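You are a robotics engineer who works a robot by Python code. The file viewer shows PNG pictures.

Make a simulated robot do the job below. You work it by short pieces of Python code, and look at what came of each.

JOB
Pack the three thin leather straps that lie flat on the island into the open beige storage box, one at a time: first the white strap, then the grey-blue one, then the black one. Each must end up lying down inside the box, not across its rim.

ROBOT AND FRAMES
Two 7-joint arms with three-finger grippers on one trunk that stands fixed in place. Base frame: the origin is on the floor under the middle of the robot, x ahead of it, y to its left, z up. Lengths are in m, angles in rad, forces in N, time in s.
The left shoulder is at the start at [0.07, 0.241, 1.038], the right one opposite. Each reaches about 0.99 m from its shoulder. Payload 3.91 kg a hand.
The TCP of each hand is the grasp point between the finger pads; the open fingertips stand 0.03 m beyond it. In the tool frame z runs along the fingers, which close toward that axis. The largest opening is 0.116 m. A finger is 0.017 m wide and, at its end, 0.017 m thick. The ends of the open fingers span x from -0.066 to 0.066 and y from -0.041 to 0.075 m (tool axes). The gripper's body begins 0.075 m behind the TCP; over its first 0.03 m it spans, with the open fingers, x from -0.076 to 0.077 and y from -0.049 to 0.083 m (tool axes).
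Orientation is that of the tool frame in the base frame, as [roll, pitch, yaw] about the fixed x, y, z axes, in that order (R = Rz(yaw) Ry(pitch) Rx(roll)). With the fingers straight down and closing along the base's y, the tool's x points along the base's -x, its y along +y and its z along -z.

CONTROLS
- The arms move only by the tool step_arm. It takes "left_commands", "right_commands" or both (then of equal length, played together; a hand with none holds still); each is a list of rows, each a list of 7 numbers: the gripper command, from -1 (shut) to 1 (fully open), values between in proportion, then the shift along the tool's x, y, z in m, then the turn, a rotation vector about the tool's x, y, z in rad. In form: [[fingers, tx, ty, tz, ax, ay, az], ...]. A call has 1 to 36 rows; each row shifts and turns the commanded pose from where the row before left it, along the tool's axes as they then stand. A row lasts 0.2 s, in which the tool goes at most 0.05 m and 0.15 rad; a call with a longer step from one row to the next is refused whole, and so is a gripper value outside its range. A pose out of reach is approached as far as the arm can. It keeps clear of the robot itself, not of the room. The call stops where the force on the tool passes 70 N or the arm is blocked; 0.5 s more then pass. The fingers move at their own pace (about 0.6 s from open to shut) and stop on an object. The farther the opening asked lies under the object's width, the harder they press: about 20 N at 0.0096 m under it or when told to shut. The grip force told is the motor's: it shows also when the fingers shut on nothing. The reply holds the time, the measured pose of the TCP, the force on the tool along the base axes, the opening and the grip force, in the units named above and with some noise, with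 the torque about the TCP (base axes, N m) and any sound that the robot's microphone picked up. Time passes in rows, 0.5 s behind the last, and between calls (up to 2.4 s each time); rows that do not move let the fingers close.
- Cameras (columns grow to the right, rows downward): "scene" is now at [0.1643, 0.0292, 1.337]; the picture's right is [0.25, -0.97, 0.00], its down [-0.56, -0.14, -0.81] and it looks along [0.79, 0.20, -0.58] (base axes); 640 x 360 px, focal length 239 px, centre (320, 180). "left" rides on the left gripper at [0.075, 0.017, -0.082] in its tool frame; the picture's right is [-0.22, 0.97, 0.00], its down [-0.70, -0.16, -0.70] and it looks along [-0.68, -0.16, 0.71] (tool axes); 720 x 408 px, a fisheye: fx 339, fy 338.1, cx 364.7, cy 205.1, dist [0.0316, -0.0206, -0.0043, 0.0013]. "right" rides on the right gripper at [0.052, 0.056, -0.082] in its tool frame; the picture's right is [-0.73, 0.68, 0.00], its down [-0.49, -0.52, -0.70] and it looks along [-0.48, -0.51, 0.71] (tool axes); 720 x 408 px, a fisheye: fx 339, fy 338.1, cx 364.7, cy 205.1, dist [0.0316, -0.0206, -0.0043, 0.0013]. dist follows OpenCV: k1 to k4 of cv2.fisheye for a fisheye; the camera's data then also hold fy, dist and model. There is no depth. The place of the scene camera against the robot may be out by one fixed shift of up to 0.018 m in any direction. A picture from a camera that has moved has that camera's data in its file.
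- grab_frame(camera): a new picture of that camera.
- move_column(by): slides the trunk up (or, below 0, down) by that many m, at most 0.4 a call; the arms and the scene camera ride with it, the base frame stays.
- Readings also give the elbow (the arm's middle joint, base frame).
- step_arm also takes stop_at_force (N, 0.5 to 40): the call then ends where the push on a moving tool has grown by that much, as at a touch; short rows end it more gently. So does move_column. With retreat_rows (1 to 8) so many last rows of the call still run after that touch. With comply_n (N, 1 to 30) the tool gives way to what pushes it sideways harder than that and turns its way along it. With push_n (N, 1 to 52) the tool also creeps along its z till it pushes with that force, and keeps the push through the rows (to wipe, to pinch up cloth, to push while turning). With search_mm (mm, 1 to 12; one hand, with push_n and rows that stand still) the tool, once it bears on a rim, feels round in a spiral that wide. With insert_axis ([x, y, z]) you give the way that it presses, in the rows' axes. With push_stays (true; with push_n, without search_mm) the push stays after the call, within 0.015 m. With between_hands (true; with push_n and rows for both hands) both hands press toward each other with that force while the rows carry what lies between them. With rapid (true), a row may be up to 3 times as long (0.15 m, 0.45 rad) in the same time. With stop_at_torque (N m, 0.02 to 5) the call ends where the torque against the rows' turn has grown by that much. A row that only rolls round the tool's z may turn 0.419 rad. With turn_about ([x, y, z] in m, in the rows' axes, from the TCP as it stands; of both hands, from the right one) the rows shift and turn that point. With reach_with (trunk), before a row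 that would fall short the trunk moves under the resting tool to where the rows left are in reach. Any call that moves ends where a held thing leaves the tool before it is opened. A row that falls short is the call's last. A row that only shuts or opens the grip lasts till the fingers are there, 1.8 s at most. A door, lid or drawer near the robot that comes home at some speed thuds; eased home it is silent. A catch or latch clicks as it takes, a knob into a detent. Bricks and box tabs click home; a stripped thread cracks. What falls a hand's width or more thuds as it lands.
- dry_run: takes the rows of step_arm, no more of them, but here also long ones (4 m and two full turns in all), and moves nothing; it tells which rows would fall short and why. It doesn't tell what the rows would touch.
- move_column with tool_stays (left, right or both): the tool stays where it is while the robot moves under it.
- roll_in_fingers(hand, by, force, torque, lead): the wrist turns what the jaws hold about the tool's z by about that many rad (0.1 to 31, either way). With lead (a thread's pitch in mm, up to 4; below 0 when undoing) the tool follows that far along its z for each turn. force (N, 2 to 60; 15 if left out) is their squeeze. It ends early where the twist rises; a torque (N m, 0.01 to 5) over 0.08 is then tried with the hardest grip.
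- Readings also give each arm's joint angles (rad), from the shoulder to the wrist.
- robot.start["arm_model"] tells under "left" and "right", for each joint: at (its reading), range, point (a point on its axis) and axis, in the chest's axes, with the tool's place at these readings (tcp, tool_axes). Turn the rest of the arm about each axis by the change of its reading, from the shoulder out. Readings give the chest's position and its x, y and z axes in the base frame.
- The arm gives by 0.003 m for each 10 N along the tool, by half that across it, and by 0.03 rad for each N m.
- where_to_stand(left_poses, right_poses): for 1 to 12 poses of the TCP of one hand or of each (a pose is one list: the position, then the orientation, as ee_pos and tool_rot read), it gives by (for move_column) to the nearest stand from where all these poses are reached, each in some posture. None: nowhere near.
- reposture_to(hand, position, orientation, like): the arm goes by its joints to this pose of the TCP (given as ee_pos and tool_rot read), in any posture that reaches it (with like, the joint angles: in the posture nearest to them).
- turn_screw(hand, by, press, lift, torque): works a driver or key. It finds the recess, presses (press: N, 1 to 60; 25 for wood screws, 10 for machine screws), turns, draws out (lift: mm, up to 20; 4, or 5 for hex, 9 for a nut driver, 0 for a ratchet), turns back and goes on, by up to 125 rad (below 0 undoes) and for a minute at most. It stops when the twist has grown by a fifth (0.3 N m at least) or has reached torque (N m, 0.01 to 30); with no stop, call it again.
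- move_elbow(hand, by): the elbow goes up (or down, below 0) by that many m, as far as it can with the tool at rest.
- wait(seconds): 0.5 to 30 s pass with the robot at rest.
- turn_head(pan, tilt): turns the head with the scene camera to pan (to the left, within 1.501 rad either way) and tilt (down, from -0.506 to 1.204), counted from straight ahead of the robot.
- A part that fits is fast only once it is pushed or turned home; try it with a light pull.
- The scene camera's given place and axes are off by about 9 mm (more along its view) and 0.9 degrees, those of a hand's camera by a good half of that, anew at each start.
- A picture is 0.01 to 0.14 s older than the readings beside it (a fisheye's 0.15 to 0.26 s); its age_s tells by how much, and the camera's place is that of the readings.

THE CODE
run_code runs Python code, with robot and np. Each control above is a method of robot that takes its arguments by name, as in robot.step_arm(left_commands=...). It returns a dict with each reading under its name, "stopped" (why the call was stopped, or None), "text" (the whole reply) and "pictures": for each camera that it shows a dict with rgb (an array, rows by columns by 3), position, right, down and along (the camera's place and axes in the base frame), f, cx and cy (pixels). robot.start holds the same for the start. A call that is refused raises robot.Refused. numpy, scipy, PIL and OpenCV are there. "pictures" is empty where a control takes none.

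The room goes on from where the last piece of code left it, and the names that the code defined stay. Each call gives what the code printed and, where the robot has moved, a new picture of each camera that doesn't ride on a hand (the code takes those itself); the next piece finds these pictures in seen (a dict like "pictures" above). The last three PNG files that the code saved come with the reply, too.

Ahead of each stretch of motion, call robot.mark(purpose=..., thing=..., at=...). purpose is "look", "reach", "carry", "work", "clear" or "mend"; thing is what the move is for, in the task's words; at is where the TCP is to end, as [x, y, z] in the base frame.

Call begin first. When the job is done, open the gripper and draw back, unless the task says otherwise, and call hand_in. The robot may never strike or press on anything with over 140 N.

Request:
begin()

```text
The code runs in /workdir/runs/start0.
time: 0.0
left_ee_pos: [0.5583, 0.4778, 1.2123]
left_tool_rot: [-3.141, 0.0, 3.141]
left_wrist_force: [-0.7, 0.1, 0.4]
left_moment: [-0.02, 0.0, -0.05]
left_grip_width: 0.1158
left_grip_force: 0.0
left_joint angles: [2.812, 0.091, -0.515, 1.157, 0.761, -2.025, 0.166]
left_elbow: [0.2153, 0.2939, 1.3757]
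right_ee_pos: [0.4361, 0.0219, 1.1865]
right_tool_rot: [3.141, -0.003, 3.141]
right_wrist_force: [0.2, -0.4, -0.2]
right_moment: [0.0, -0.01, 0.03]
right_grip_width: 0.1157
right_grip_force: 0.0
right_joint angles: [2.51, 0.337, 1.408, 1.576, 1.703, 2.154, -2.649]
right_elbow: [0.2864, -0.3309, 1.3231]
trunk travel left (down, up): [-0.575, 0.265]
chest position: [0.0029, 0.0005, 1.0385]
chest axes: [[1.0, 0.0004, -0.0035], [-0.0004, 1.0, -0.001], [0.0035, 0.001, 1.0]]
head pan, tilt: [0.248, 0.614]
at 0 s; pictures: scene
```

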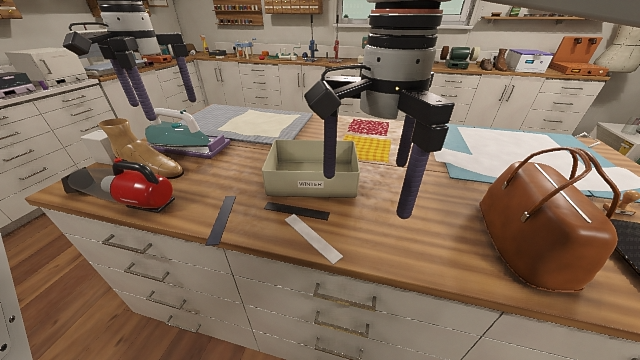

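```python
from PIL import Image
import cv2, json
print(robot.start.keys())
for k,v in robot.start.items():
    if k not in('pictures','text'): print(k, v)
P={}
for c in ['scene','left','right']:
    r=robot.grab_frame(camera=c)
    p=r['pictures'][c]; P[c]=p
    print(c,{k:v for k,v in p.items() if k!='rgb'})
    im=Image.fromarray(p['rgb'])
    im=im.resize((im.width*2,im.height*2),Image.LANCZOS)
    im.save(f'{c}0.png')
```

```text
dict_keys(['stopped', 'text', 'time', 'left_ee_pos', 'left_tool_rot', 'left_wrist_force', 'left_moment', 'left_grip_width', 'left_grip_force', 'left_joint angles', 'left_elbow', 'right_ee_pos', 'right_tool_rot', 'right_wrist_force', 'right_moment', 'right_grip_width', 'right_grip_force', 'right_joint angles', 'right_elbow', 'trunk travel left (down, up)', 'chest position', 'chest axes', 'head pan, tilt', 'pictures', 'arm_model'])
stopped None
time 0.0
left_ee_pos [0.5583, 0.4778, 1.2123]
left_tool_rot [-3.141, 0.0, 3.141]
left_wrist_force [-0.7, 0.1, 0.4]
left_moment [-0.02, 0.0, -0.05]
left_grip_width 0.1158
left_grip_force 0.0
left_joint angles [2.812, 0.091, -0.515, 1.157, 0.761, -2.025, 0.166]
left_elbow [0.2153, 0.2939, 1.3757]
right_ee_pos [0.4361, 0.0219, 1.1865]
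right_tool_rot [3.141, -0.003, 3.141]
right_wrist_force [0.2, -0.4, -0.2]
right_moment [0.0, -0.01, 0.03]
right_grip_width 0.1157
right_grip_force 0.0
right_joint angles [2.51, 0.337, 1.408, 1.576, 1.703, 2.154, -2.649]
right_elbow [0.2864, -0.3309, 1.3231]
trunk travel left (down, up) [-0.575, 0.265]
chest position [0.0029, 0.0005, 1.0385]
chest axes [[1.0, 0.0004, -0.0035], [-0.0004, 1.0, -0.001], [0.0035, 0.001, 1.0]]
head pan, tilt [0.248, 0.614]
arm_model {'left': {'at': [2.8119, 0.09128, -0.51505, 1.1575, 0.76149, -2.02493, 0.1665], 'range': [[-1.15192, 2.96706], [-0.40143, 2.56563], [-2.56563, 2.56563], [0.03491, 2.51327], [-2.86234, 2.86234], [-2.86234, 2.86234], [-3.00197, 3.00197]], 'point': [[0.0664, 0.1641, 0.0008], [0.0664, 0.24, 0.0008], [0.1018, 0.25, 0.1056], [0.2109, 0.2893, 0.3396], [0.3183, 0.3462, 0.3825], [0.549, 0.475, 0.405], [0.5493, 0.475, 0.35]], 'axis': [[0.0, -1.0, -0.001], [-0.9473, -0.0003, 0.3205], [-0.3191, -0.0902, -0.9434], [-0.492, 0.8666, 0.0836], [-0.87, -0.4857, -0.085], [-0.1465, -0.8545, 0.4983], [-0.0065, -0.0011, 1.0]], 'slides': [False, False, False, False, False, False, False], 'tcp': [0.5504, 0.4752, 0.18], 'tool_axes': [[-1.0, -0.0003, -0.0065], [-0.0003, 1.0, 0.0011], [0.0065, 0.0011, -1.0]]}, 'right': {'at': [2.50978, 0.33598, 1.40813, 1.57516, 1.70414, 2.15374, -2.65028], 'range': [[-1.15192, 2.96706], [-0.40143, 2.56563], [-2.56563, 2.56563], [0.03491, 2.51327], [-2.86234, 2.86234], [-2.86234, 2.86234], [-3.00197, 3.00197]], 'point': [[0.0664, -0.1661, 0.0004], [0.0664, -0.242, 0.0004], [0.128, -0.2787, 0.0851], [0.2822, -0.334, 0.2884], [0.3402, -0.2283, 0.334], [0.425, 0.0191, 0.3779], [0.4253, 0.0191, 0.3229]], 'axis': [[0.0, -1.0, -0.001], [0.8091, 0.0006, -0.5877], [0.5549, -0.3305, 0.7635], [-0.767, 0.1522, 0.6233],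 [0.3198, 0.9329, 0.1657], [-0.4058, 0.7642, -0.5013], [0.0054, 0.0014, -1.0]], 'slides': [False, False, False, False, False, False, False], 'tcp': [0.4262, 0.0194, 0.1529], 'tool_axes': [[-1.0, 0.0001, -0.0055], [0.0001, 1.0, 0.0014], [0.0054, 0.0014, -1.0]]}}
scene {'position': array([0.1643, 0.0292, 1.337 ]), 'right': array([ 2.462e-01, -9.692e-01,  1.000e-04]), 'down': array([-0.5617, -0.1427, -0.815 ]), 'along': array([ 0.7899,  0.2006, -0.5795]), 'f': 238.6, 'cx': 320.0, 'cy': 180.0, 'age_s': 0.034}
left {'position': array([0.4835, 0.4943, 1.2943]), 'right': array([ 2.238e-01,  9.747e-01, -6.000e-04]), 'down': array([ 0.6955, -0.1593,  0.7007]), 'along': array([ 0.6829, -0.1572, -0.7135]), 'f': 339.0, 'cx': 364.7, 'cy': 205.1, 'fy': 338.1, 'dist': array([ 0.0316, -0.0206, -0.0043,  0.0013]), 'model': 'fisheye', 'age_s': 0.178}
right {'position': array([0.3827, 0.0778, 1.2699]), 'right': array([ 0.7321,  0.6812, -0.0029]), 'down': array([ 0.4886, -0.5221,  0.6991]), 'along': array([ 0.4747, -0.5132, -0.7151]), 'f': 339.0, 'cx': 364.7, 'cy': 205.1, 'fy': 338.1, 'dist': array([ 0.0316, -0.0206, -0.0043,  0.0013]), 'model': 'fisheye', 'age_s': 0.217}
at 0 s; pictures: scene0.png, left0.png, right0.png
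```

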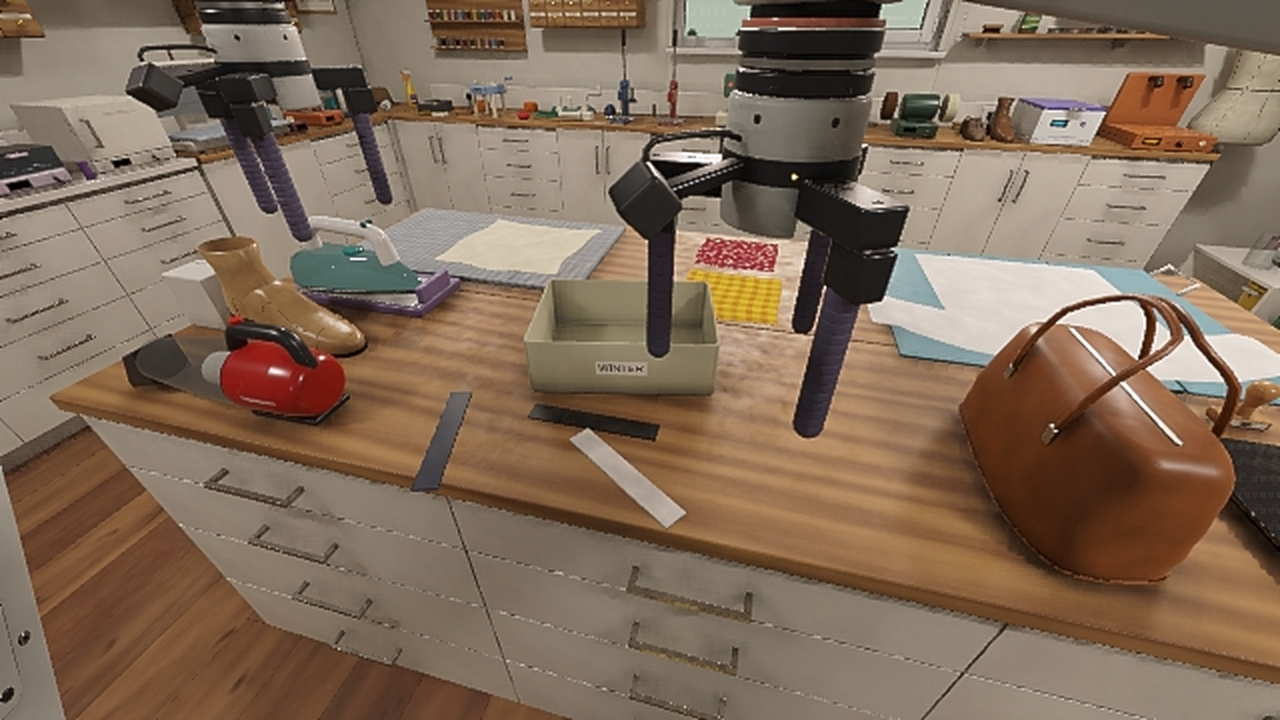

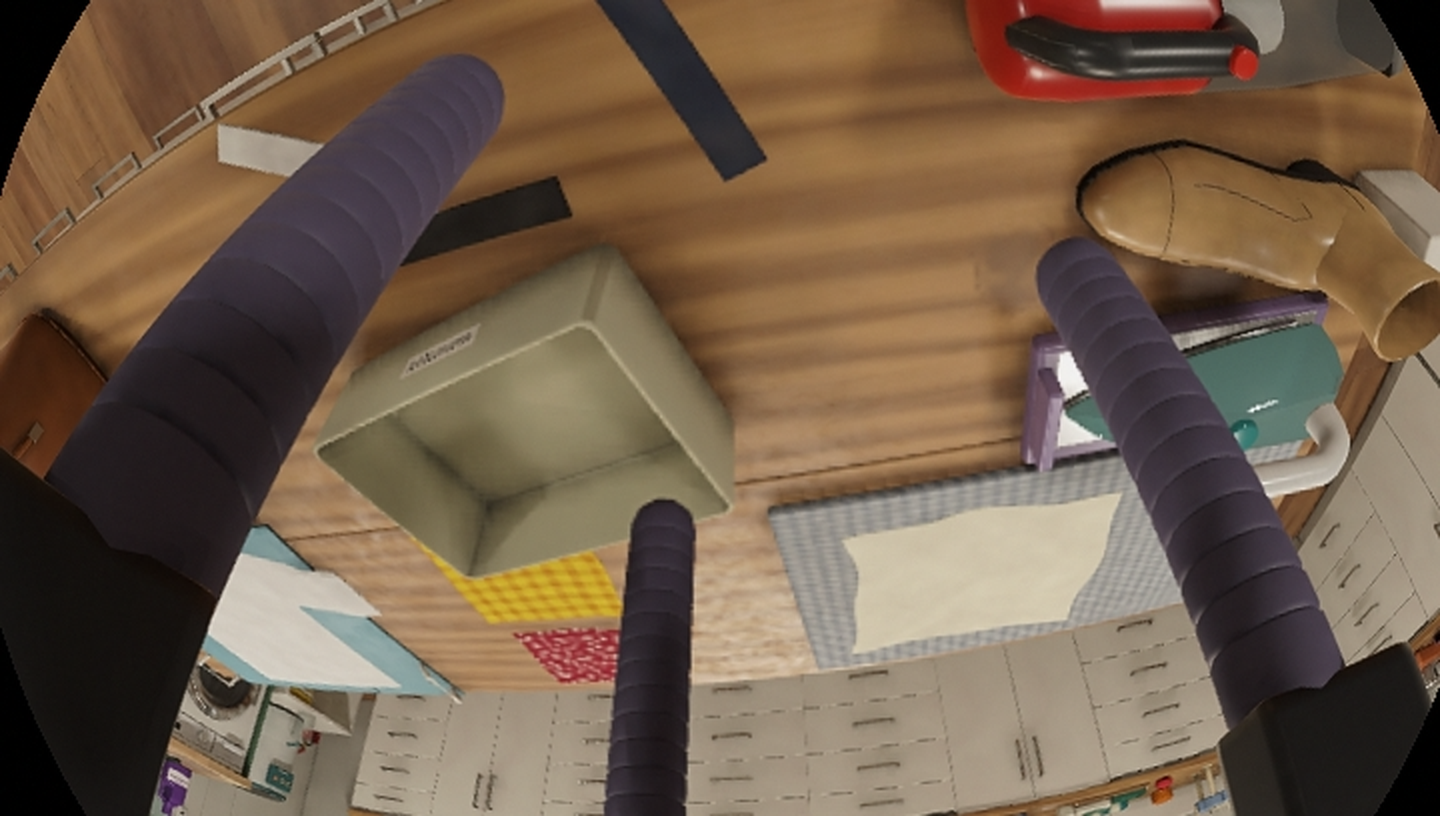

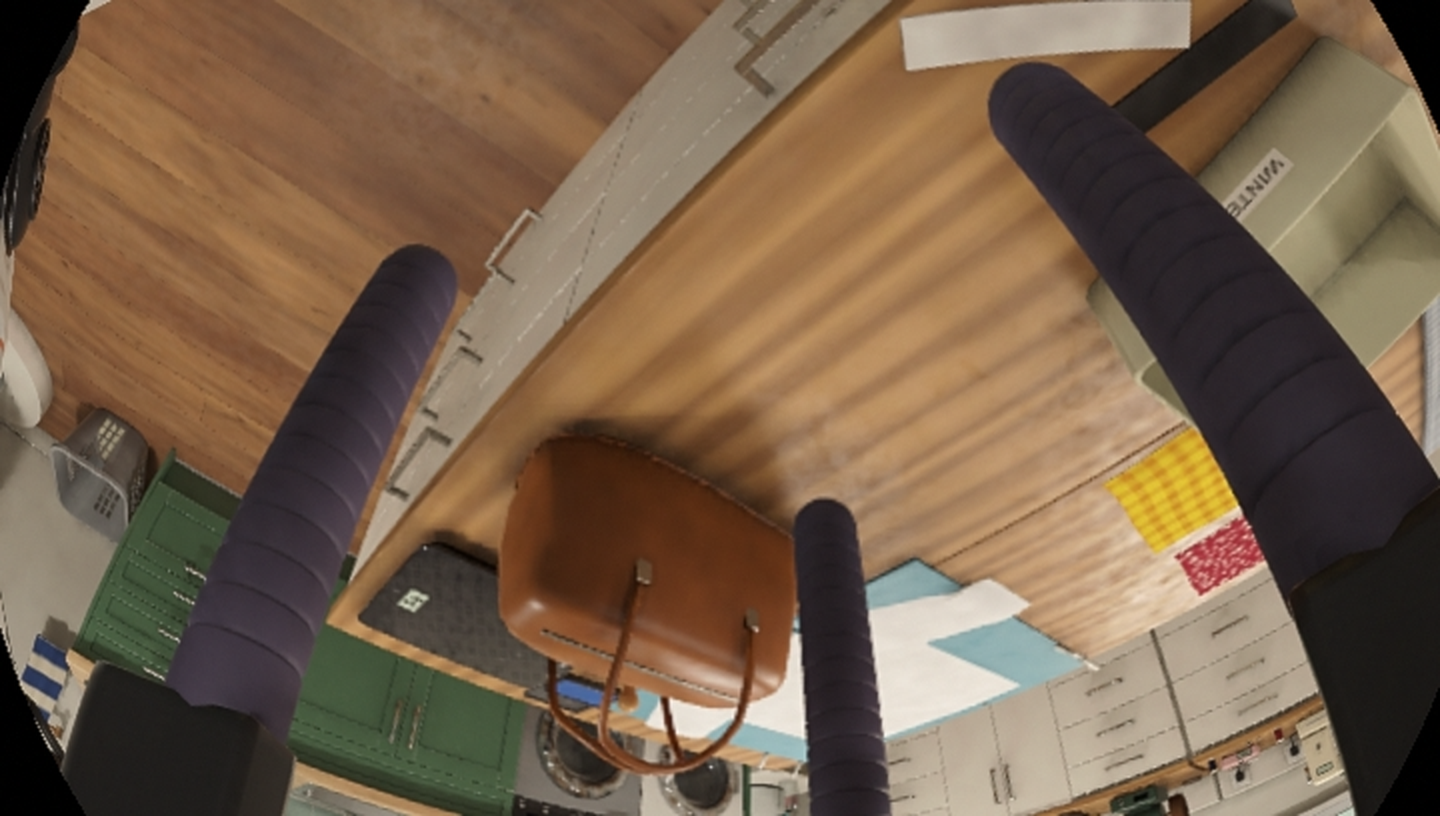

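```python
def crop(p,box,s,name,grid=True):
    rgb=p['rgb'] if isinstance(p,dict) else p
    x0,y0,x1,y1=box
    im=cv2.resize(rgb[y0:y1,x0:x1],None,fx=s,fy=s,interpolation=cv2.INTER_CUBIC).copy()
    if grid:
        st=10 if s>=6 else 20
        for x in range((x0//st+1)*st,x1,st):
            X=int((x-x0+0.5)*s); cv2.line(im,(X,0),(X,8),(0,255,255),1); cv2.putText(im,str(x),(X-12,20),0,0.35,(0,255,255),1)
        for y in range((y0//st+1)*st,y1,st):
            Y=int((y-y0+0.5)*s); cv2.line(im,(0,Y),(8,Y),(0,255,255),1); cv2.putText(im,str(y),(10,Y+4),0,0.35,(0,255,255),1)
    Image.fromarray(im).save(name)
crop(P['scene'],(195,130,375,275),7,'a.png')
crop(P['left'],(90,0,400,300),4,'b.png')
crop(P['right'],(430,0,720,220),4,'c.png')
```

```text
at 0 s; pictures: a.png, b.png, c.png
```

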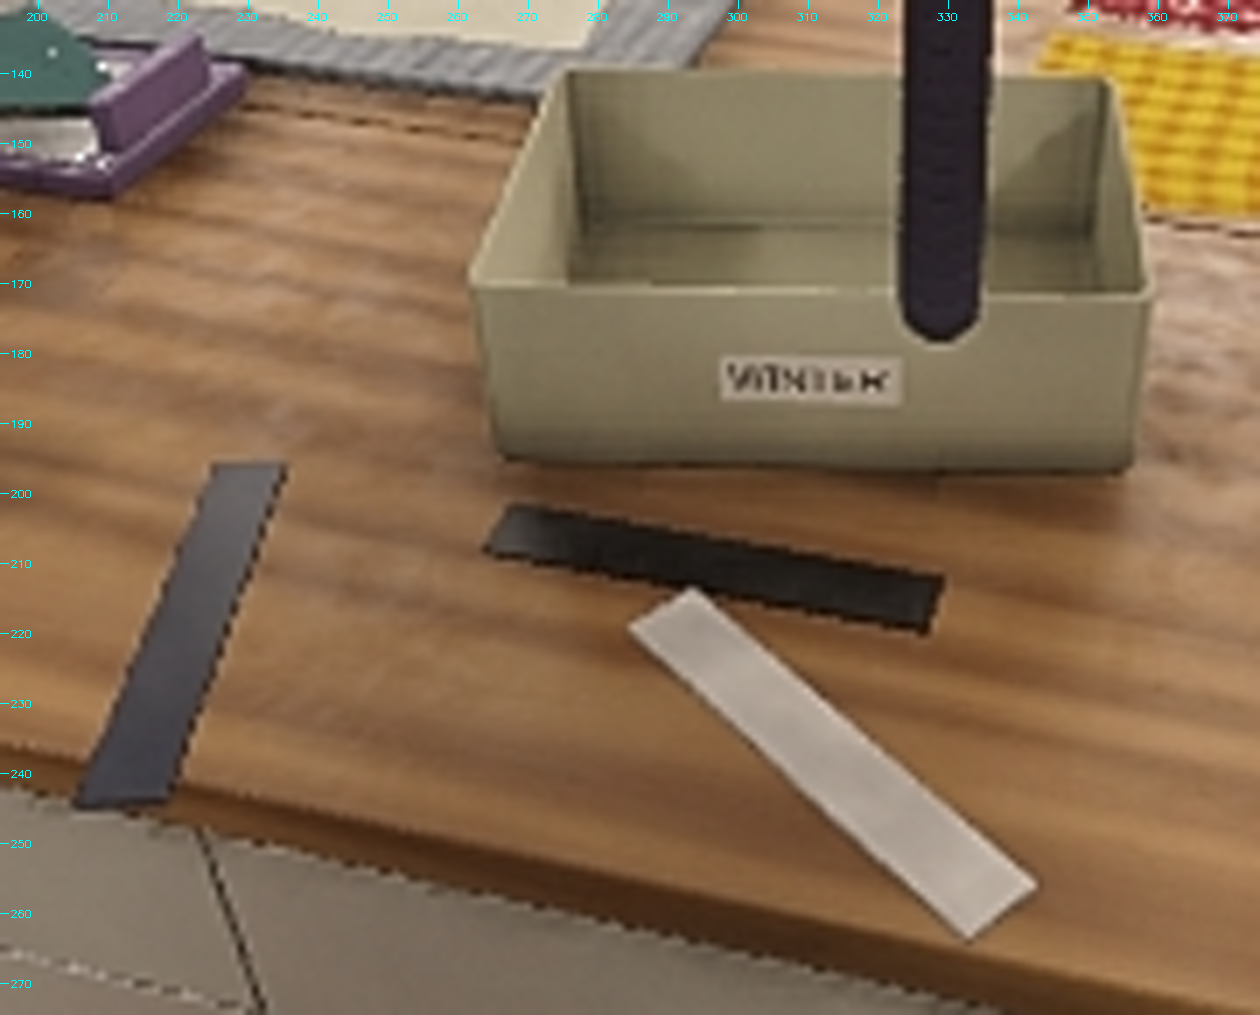

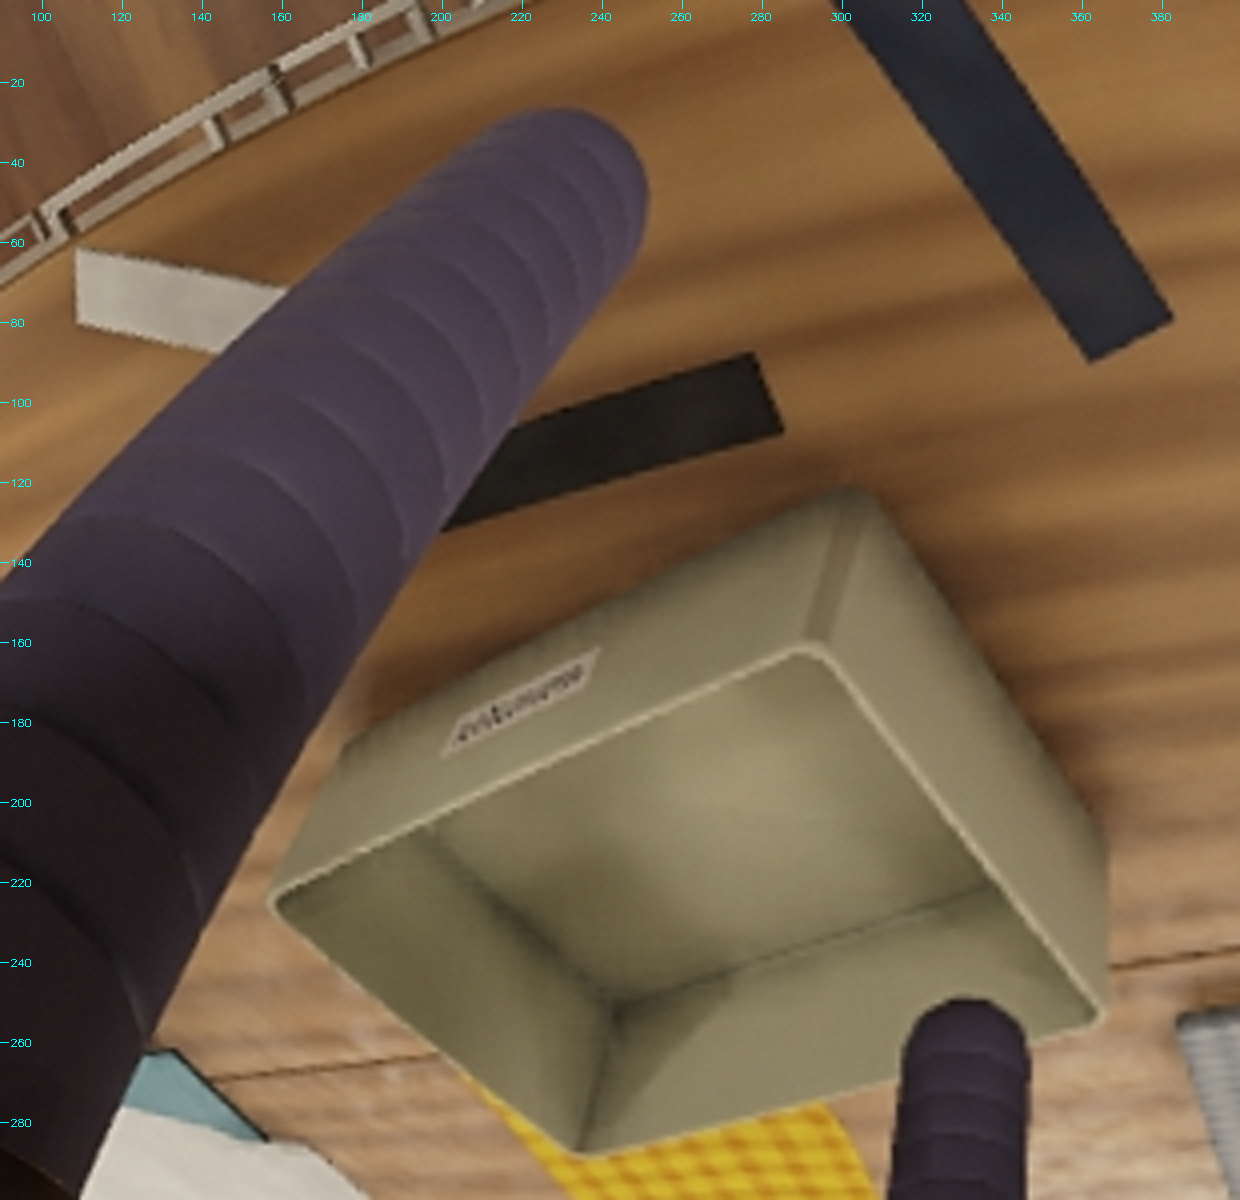

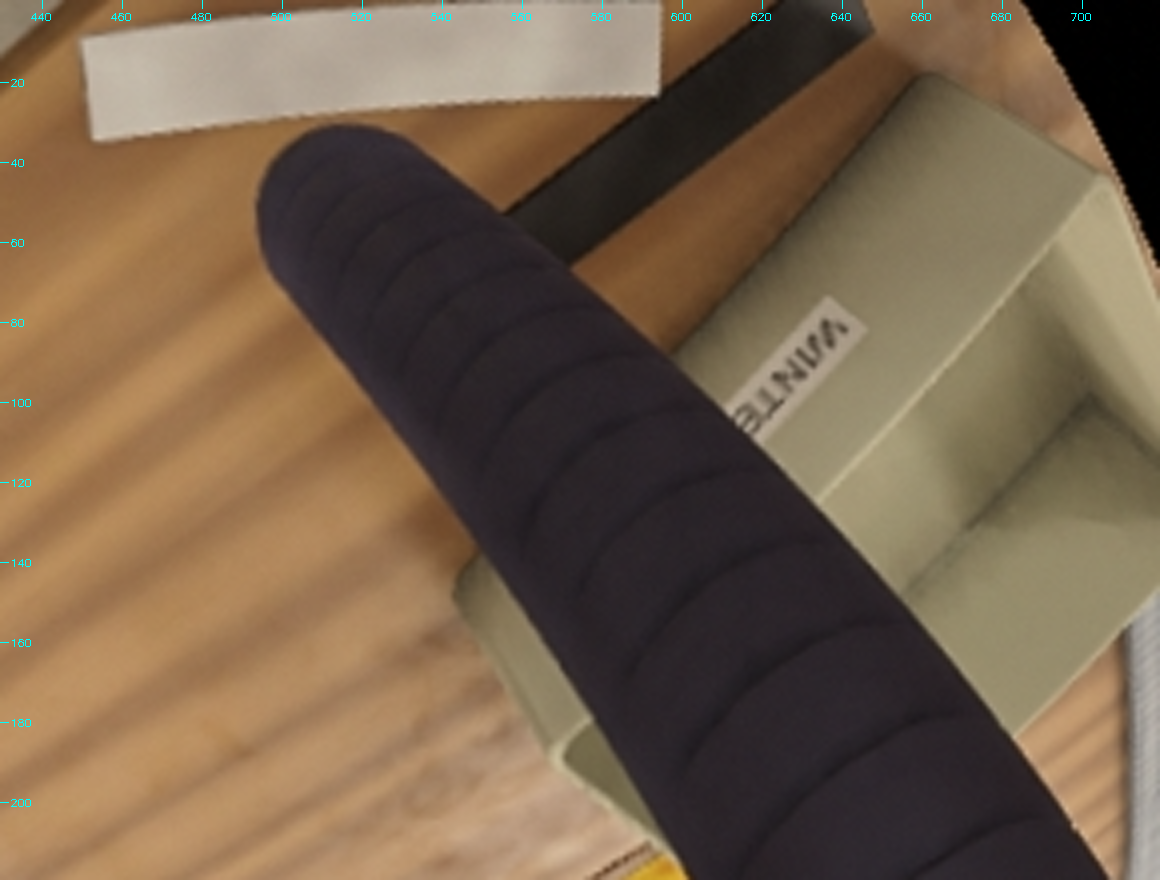

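```python
from scipy.spatial.transform import Rotation as Rot
np.set_printoptions(precision=4,suppress=True)
def ray(p,u,v):
    if p.get('model')=='fisheye':
        K=np.array([[p['f'],0,p['cx']],[0,p['fy'],p['cy']],[0,0,1.]])
        xd=(u-p['cx'])/p['f']; yd=(v-p['cy'])/p['fy']; td=np.hypot(xd,yd); k=p['dist']; t=td
        for _ in range(30):
            f=t*(1+k[0]*t**2+k[1]*t**4+k[2]*t**6+k[3]*t**8)-td
            t-=f/(1+3*k[0]*t**2+5*k[1]*t**4+7*k[2]*t**6+9*k[3]*t**8)
        d=np.array([np.sin(t)*xd/td,np.sin(t)*yd/td,np.cos(t)])
    else:
        d=np.array([(u-p['cx'])/p['f'],(v-p['cy'])/p['f'],1.])
    d=d[0]*np.array(p['right'])+d[1]*np.array(p['down'])+d[2]*np.array(p['along'])
    return np.array(p['position']),d/np.linalg.norm(d)
def proj(p,X):
    X=np.atleast_2d(X)-np.array(p['position'])
    x=X@p['right'];y=X@p['down'];z=X@p['along']
    if p.get('model')=='fisheye':
        r=np.hypot(x,y);t=np.arctan2(r,z);k=p['dist']
        td=t*(1+k[0]*t**2+k[1]*t**4+k[2]*t**6+k[3]*t**8)
        return np.c_[p['cx']+p['f']*td*x/r,p['cy']+p['fy']*td*y/r]
    return np.c_[p['cx']+p['f']*x/z,p['cy']+p['f']*y/z]
def onz(p,u,v,z):
    o,d=ray(p,u,v); return o+d*(z-o[2])/d[2]
def tri(obs):
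    A=np.zeros((3,3));b=np.zeros(3);R=[]
    for p,u,v in obs:
        o,d=ray(p,u,v);M=np.eye(3)-np.outer(d,d);A+=M;b+=M@o;R.append((M,o))
    X=np.linalg.solve(A,b)
    return X,[round(float(np.linalg.norm(M@(X-o))),4) for M,o in R]
def S(x,y): return (P['scene'],195+x/7-.5,130+y/7-.5)
def L(x,y): return (P['left'],90+x/4-.5,y/4-.5)
def Rr(x,y): return (P['right'],430+x/4-.5,y/4-.5)
pts={'w_near_a':[S(968,940),L(76,247),Rr(80,40)],'w_near_b':[S(1038,885),L(76,323),Rr(94,142)],
'w_far_b':[S(694,587),Rr(660,96)],'w_far_a':[S(627,626),Rr(661,1)],
'k_left_near':[S(482,551),L(753,351)],'k_left_far':[S(513,503),L(785,431),Rr(875,32)],
'g_far_l':[S(213,464),L(1174,318)],'g_far_r':[S(288,463),L(1092,362)],
'box_nl':[S(470,284),L(815,645),Rr(1104,176)],'box_nr':[S(1152,295),L(268,903),Rr(550,758)],'box_fl':[S(563,70),L(1107,1020)],'box_fr':[S(1110,78),L(580,1160)],
'box_in_fr':[S(1090,232),L(620,1015)],'box_in_fl':[S(582,225),Rr(1088,398)]}
for k,o in pts.items(): print(k,*tri(o))
```

```text
w_near_a [0.5065 0.0847 0.8566] [0.005, 0.0033, 0.0037]
w_near_b [0.534  0.0659 0.8575] [0.0056, 0.0039, 0.0039]
w_far_b [0.6667 0.2449 0.8289] [0.0046, 0.0046]
w_far_a [0.6335 0.2629 0.8328] [0.0045, 0.0045]
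k_left_near [0.649  0.3286 0.8472] [0.0023, 0.0023]
k_left_far [0.6795 0.332  0.8552] [0.0075, 0.0027, 0.007]
g_far_l [0.6748 0.4771 0.8452] [0.0019, 0.0019]
g_far_r [0.6859 0.445  0.8437] [0.0021, 0.0021]
box_nl [0.7083 0.3508 0.9528] [0.0088, 0.0041, 0.0068]
box_nr [0.7739 0.0637 0.9513] [0.0081, 0.0046, 0.0047]
box_fl [0.9259 0.3962 0.9432] [0.0063, 0.0063]
box_fr [0.9825 0.1076 0.9477] [0.0073, 0.0073]
box_in_fr [0.9797 0.1102 0.8543] [0.0083, 0.0083]
box_in_fl [0.9533 0.4173 0.8266] [0.0076, 0.0076]
at 0 s; pictures: none, as the robot has not moved
```

```python
from scipy.optimize import least_squares
def adj(p,d):
    q=dict(p); Rm=Rot.from_rotvec(d[3:]).as_matrix()
    q['position']=np.array(p['position'])+d[:3]
    for k in('right','down','along'): q[k]=Rm@np.array(p[k])
    return q
names=[k for k in pts if not k.startswith('box_in')]
cams=['scene','left','right']
def cam_of(p): return [c for c in cams if P[c] is p][0]
X0=np.array([tri(pts[k])[0] for k in names])
def res(x):
    D={c:x[6*i:6*i+6] for i,c in enumerate(cams)}; zt,zr=x[18:20]; X=x[20:].reshape(-1,2)
    r=[]
    for c in cams:
        s=(0.008,0.012) if c=='scene' else (0.003,0.006)
        r+=list(D[c][:3]/s[0])+list(D[c][3:]/s[1])
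    Q={c:adj(P[c],D[c]) for c in cams}
    for k,xy in zip(names,X):
        z=zr if k.startswith('box') else zt
        for p,u,v in pts[k]:
            r+=list((proj(Q[cam_of(p)],[xy[0],xy[1],z])[0]-[u,v])/(1.2 if k.startswith('box') else 0.5))
    return np.array(r)
sol=least_squares(res,np.r_[np.zeros(18),0.85,0.95,X0[:,:2].ravel()])
x=sol.x; print(x[:18].reshape(3,6),x[18:20],sol.cost)
cov=np.linalg.inv(sol.jac.T@sol.jac); print(np.sqrt(np.diag(cov))[18:24])
for k,xy in zip(names,x[20:].reshape(-1,2)): print(k,xy)
DS=x[:6]; ZT=x[18]
Sc=adj(P['scene'],DS)
def Sz(xx,yy,z=None):
    _,u,v=S(xx,yy); return onz(Sc,u,v,ZT if z is None else z)
W=np.array([Sz(968,940),Sz(1038,885),Sz(694,587),Sz(627,626)])
G=np.array([Sz(73,808),Sz(168,802),Sz(288,463),Sz(213,464)])
K=np.array([Sz(482,551),Sz(513,503),Sz(945,577),Sz(928,634)])
for n,q in(('W',W),('G',G),('K',K)):
    print(n,q,q.mean(0),[np.linalg.norm(q[i]-q[(i+1)%4]).round(4) for i in range(4)])
print('edge',Sz(0,748),Sz(600,865),Sz(1260,1003))
print('boxbottom',Sz(500,460),Sz(1130,472))
```

```text
[[-0.0006 -0.0014  0.0093  0.0033 -0.0067  0.0074]
 [-0.0003 -0.0002 -0.0006  0.0006  0.0006 -0.0003]
 [ 0.0003  0.0004 -0.0007 -0.0021  0.0004 -0.002 ]] [0.8627 0.9588] 3.955123693830373
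[0.006  0.0051 0.0031 0.0032 0.0033 0.0034]
w_near_a [0.5072 0.0868]
w_near_b [0.5347 0.0681]
w_far_b [0.6455 0.2352]
w_far_a [0.617  0.2535]
k_left_near [0.6446 0.3329]
k_left_far [0.6778 0.3331]
g_far_l [0.6681 0.4769]
g_far_r [0.6784 0.446 ]
box_nl [0.7071 0.3517]
box_nr [0.7709 0.0664]
box_fl [0.9135 0.3979]
box_fr [0.9758 0.1135]
W [[0.5067 0.0872 0.8627]
 [0.5345 0.0684 0.8627]
 [0.6464 0.2352 0.8627]
 [0.6176 0.2538 0.8627]] [0.5763 0.1612 0.8627] [np.float64(0.0336), np.float64(0.2009), np.float64(0.0343), np.float64(0.2001)]
G [[0.4791 0.4141 0.8627]
 [0.4902 0.3822 0.8627]
 [0.6778 0.4451 0.8627]
 [0.6684 0.4783 0.8627]] [0.5789 0.4299 0.8627] [np.float64(0.0337), np.float64(0.1979), np.float64(0.0344), np.float64(0.1999)]
K [[0.6447 0.3316 0.8627]
 [0.6776 0.3323 0.8627]
 [0.679  0.1343 0.8627]
 [0.6441 0.1335 0.8627]] [0.6614 0.2329 0.8627] [np.float64(0.033), np.float64(0.198), np.float64(0.0349), np.float64(0.1981)]
edge [0.4968 0.4589 0.8627] [0.504  0.2188 0.8627] [ 0.5074 -0.0094  0.8627]
boxbottom [0.7045 0.3513 0.8627] [0.7691 0.0679 0.8627]
at 0 s; pictures: none, as the robot has not moved
```

```python
from scipy.interpolate import CubicSpline, PchipInterpolator
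last=robot.wait if False else None
state=dict(robot.start)
def upd(r):
    global state
    for k,v in r.items():
        if k not in('pictures',): state[k]=v
    return r
def pose(h='left'):
    return np.array(state[h+'_ee_pos']),Rot.from_euler('xyz',state[h+'_tool_rot'])
R0=Rot.from_matrix(np.diag([-1.,1,-1]))
def Rd(deg,tilt=0,tiltdir=0):
    # fingers down, tool -x pointing along heading deg; tilt (deg) swings fingertips toward heading tiltdir
    R=Rot.from_euler('z',deg,degrees=True)*R0
    ax=np.array([np.sin(np.radians(tiltdir)),-np.cos(np.radians(tiltdir)),0])
    return Rot.from_rotvec(ax*np.radians(tilt))*R
def gcmd(w): return float(np.clip(w/0.116*2-1,-1,1))
def rows_from(poses,grips,start):
    p,R=start;rows=[]
    for (q,Q),g in zip(poses,grips):
        rows.append([float(g),*map(float,R.inv().apply(q-p)),*map(float,(R.inv()*Q).as_rotvec())]);p,R=q,Q
    return rows
def path(wps,g0,h='left',v=0.04,w=0.12,start=None,ease=True):
    # wps: (pos,R,grip); smooth path through the waypoints
    start=start or pose(h)
    Ps=np.array([start[0]]+[np.array(a[0],float) for a in wps])
    Rs=[start[1]]+[a[1] for a in wps]
    rv=np.array([(r*start[1].inv()).as_rotvec() for r in Rs])
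    gs=np.array([g0]+[a[2] for a in wps])
    seg=[max(np.linalg.norm(Ps[i+1]-Ps[i])/v,(Rs[i+1]*Rs[i].inv()).magnitude()/w,1e-3) for i in range(len(wps))]
    s=np.r_[0,np.cumsum(seg)]
    fp=PchipInterpolator(s,Ps);fr=PchipInterpolator(s,rv)
    ss=np.linspace(0,s[-1],400);pp=fp(ss);rr=fr(ss)
    c=np.r_[0,np.cumsum(np.maximum(np.maximum(np.linalg.norm(np.diff(pp,axis=0),axis=1)/v,np.linalg.norm(np.diff(rr,axis=0),axis=1)/w),1e-9))]
    n=max(2,int(np.ceil(c[-1]+(1.6 if ease else 0))))
    vel=np.ones(n)
    if ease and n>=4: vel[0]=vel[-1]=0.45; vel[1]=vel[-2]=0.8
    u=np.cumsum(vel)/vel.sum()*c[-1]
    t=np.interp(u,c,ss)
    poses=[(fp(a),Rot.from_rotvec(fr(a))*start[1]) for a in t]
    return rows_from(poses,np.interp(t,s,gs),start),poses
def show(r,h='left'):
    print('stopped:',r.get('stopped'))
    for k in('time',h+'_ee_pos',h+'_tool_rot',h+'_wrist_force',h+'_moment',h+'_grip_width',h+'_grip_force',h+'_joint angles',h+'_elbow','chest position'):
        print(' ',k,r.get(k))
def P6(p,R): return [*map(float,p),*map(float,R.as_euler('xyz'))]
Wc=W.mean(0)
tests={'white':P6([Wc[0],Wc[1],0.893],Rd(56.2)),'grey':P6([.579,.43,0.893],Rd(18.6)),'black':P6([.661,.233,.893],Rd(90)),
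 'box0':P6([.842,.232,.91],Rd(102.6)),'box0hi':P6([.842,.232,1.05],Rd(102.6)),'boxnear':P6([.80,.223,.91],Rd(102.6)),'boxtilt':P6([.88,.24,.91],Rd(102.6,15,12.6)),'boxtilthi':P6([.842,.232,1.05],Rd(102.6,15,12.6))}
for k,v in tests.items(): print(k,robot.where_to_stand(left_poses=[v])['text'])
rows,_=path([([Wc[0],Wc[1],0.94],Rd(56.2),0.5)],1)
print(len(rows),robot.dry_run(left_commands=rows)['text'])
```

```text
white by: 0.0
grey by: 0.0
black by: 0.0
box0 by: None
box0hi by: None
boxnear by: None
boxtilt by: None
boxtilthi by: 0.2
13 every row is in reach
at 0 s; pictures: scene
```

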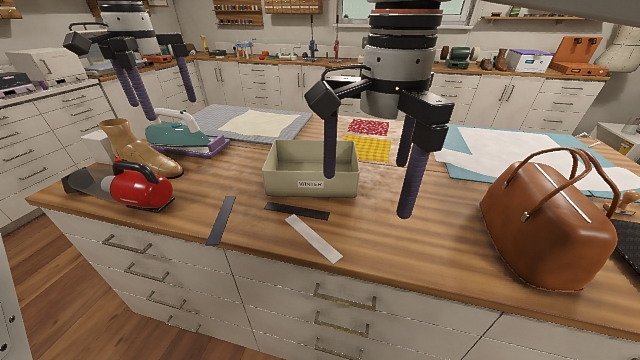

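```python
for xx in(.78,.80,.82,.84):
  for z in(.90,1.04):
    out=[]
    for t in(0,10,15,20,25,30):
        yy=.232+(xx-.842)*.2235
        out.append(robot.where_to_stand(left_poses=[P6([xx,yy,z],Rd(102.6,t,12.6))])['text'])
    print(xx,z,out)
for tgt in[([.80,.223,.90],Rd(102.6)),([.80,.223,.90],Rd(102.6,10,12.6)),([.82,.227,.90],Rd(102.6,20,12.6)),([.80,.223,1.04],Rd(102.6,20,12.6))]:
    rows,_=path([([Wc[0],Wc[1],0.94],Rd(56.2),0.5),(tgt[0],tgt[1],0)],1)
    print(len(rows),robot.dry_run(left_commands=rows)['text'])
```

```text
0.78 0.9 ['by: 0.0', 'by: 0.0', 'by: 0.0', 'by: 0.0', 'by: 0.0', 'by: 0.0']
0.78 1.04 ['by: 0.2', 'by: 0.2', 'by: 0.2', 'by: 0.2', 'by: 0.2', 'by: 0.1']
0.8 0.9 ['by: None', 'by: 0.0', 'by: 0.0', 'by: 0.0', 'by: 0.0', 'by: 0.0']
0.8 1.04 ['by: None', 'by: 0.2', 'by: 0.2', 'by: 0.2', 'by: 0.2', 'by: 0.2']
0.82 0.9 ['by: None', 'by: 0.0', 'by: 0.0', 'by: 0.0', 'by: 0.0', 'by: 0.0']
0.82 1.04 ['by: None', 'by: 0.2', 'by: 0.2', 'by: 0.2', 'by: 0.2', 'by: 0.2']
0.84 0.9 ['by: None', 'by: None', 'by: 0.0', 'by: 0.0', 'by: 0.0', 'by: 0.0']
0.84 1.04 ['by: None', 'by: None', 'by: 0.2', 'by: 0.2', 'by: 0.2', 'by: 0.2']
21 every row is in reach
21 every row is in reach
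21 every row is in reach
22 every row is in reach
at 0 s; pictures: scene
```

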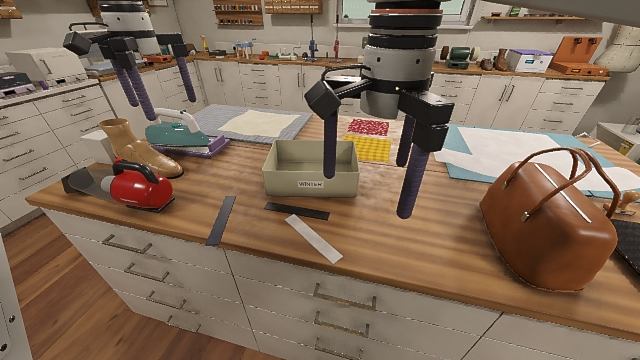

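```python
def hd(q): 
    return q
def uv(deg): return np.array([np.cos(np.radians(deg)),np.sin(np.radians(deg)),0])
aW=56.2
tgt=Wc+0.030*uv(aW+90); tgt[2]=0.932
robot.mark(purpose='reach',thing='white strap',at=list(map(float,tgt)))
rows,_=path([(tgt+[0,0.035,0.07],Rd(aW-6),gcmd(0.076)),(tgt,Rd(aW),gcmd(0.073))],1)
r=upd(robot.step_arm(left_commands=rows)); show(r); print(len(rows))
def grab(c,name=None,s=2):
    p=robot.grab_frame(camera=c)['pictures'][c]
    if name: Image.fromarray(cv2.resize(p['rgb'],None,fx=s,fy=s,interpolation=cv2.INTER_CUBIC)).save(name)
    return p
L1=grab('left','a.png'); R1=grab('right','b.png')
```

```text
stopped: None
  time 3.7
  left_ee_pos [0.5508, 0.1772, 0.932]
  left_tool_rot [3.14, -0.002, -2.164]
  left_wrist_force [0.2, -0.2, 1.5]
  left_moment [-0.01, -0.02, -0.03]
  left_grip_width 0.0731
  left_grip_force 0.0
  left_joint angles [2.813, -0.199, 0.026, 1.897, 0.517, -1.07, 1.216]
  left_elbow [0.218, 0.1658, 1.3694]
  chest position [0.0037, 0.0003, 1.0365]
13
at 4 s; pictures: scene, a.png, b.png
```

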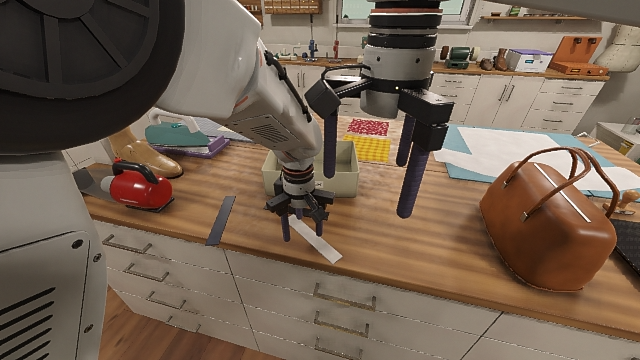

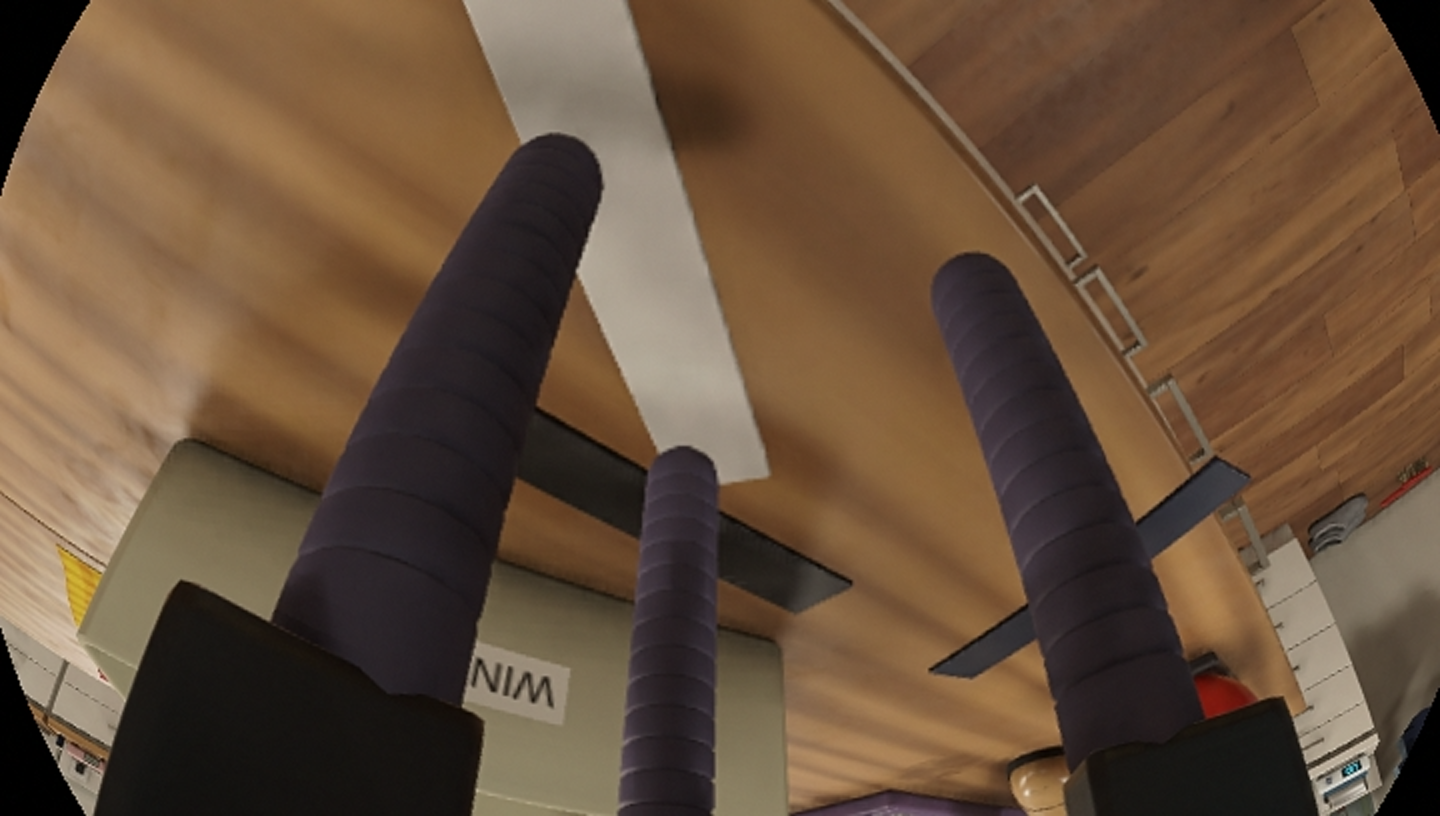

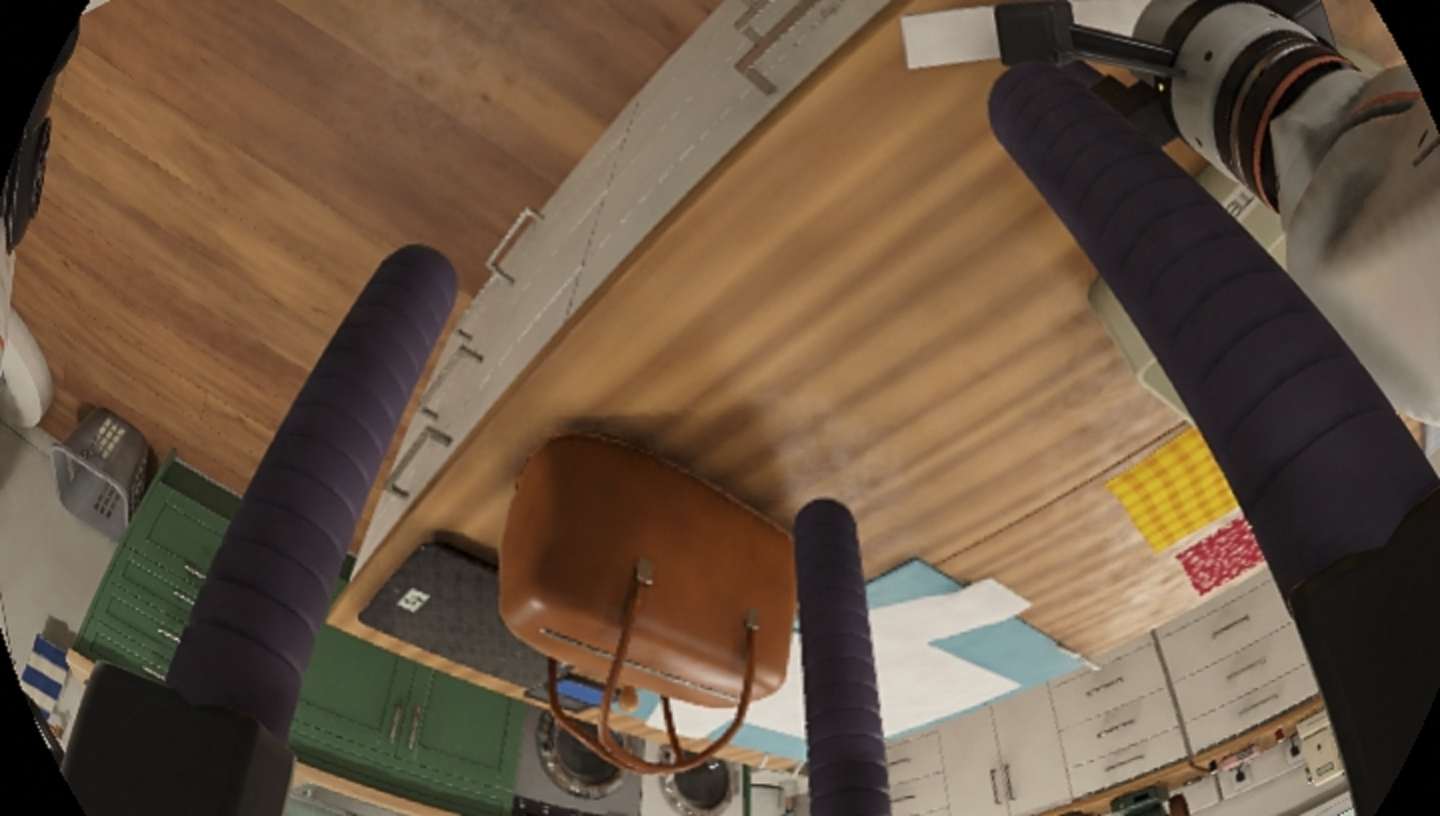

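```python
def avg(c,n=4):
    ps=[grab(c) for _ in range(n)]
    p=dict(ps[-1]); p['rgb']=np.mean([q['rgb'] for q in ps],0).round().astype(np.uint8); return p
L1=avg('left')
crop(L1,(310,190,450,320),8,'a.png')
crop(L1,(450,210,650,350),6,'b.png')
im=cv2.resize(L1['rgb'],None,fx=2,fy=2,interpolation=cv2.INTER_CUBIC)
def draw(im,p,pts,col,s=2,closed=True):
    pts=np.array(pts);n=len(pts)
    for i in range(n if closed else n-1):
        q=proj(p,np.linspace(pts[i],pts[(i+1)%n],20))
        cv2.polylines(im,[((q+.5)*s).round().astype(np.int32)],False,col,1,cv2.LINE_AA)
for q in(W,G,K): draw(im,L1,q,(0,255,0))
def tips(w,h='left'):
    p,R=pose(h);r=w/2+.0085
    return np.array([p+R.apply([r*np.cos(a),r*np.sin(a),.03-.0085]) for a in np.radians([90,210,330])])
def drawtips(im,p,w,s=2):
    for c in tips(w):
        d=c-p['position'];d/=np.linalg.norm(d);e1=np.cross(d,[0,0,1]);e1/=np.linalg.norm(e1);e2=np.cross(d,e1)
        draw(im,p,[c+.0085*(np.cos(a)*e1+np.sin(a)*e2) for a in np.linspace(0,6.28,24)],(255,255,0),s)
drawtips(im,L1,.0731)
Image.fromarray(im).save('c.png')
```

```text
at 4 s; pictures: a.png, b.png, c.png
```

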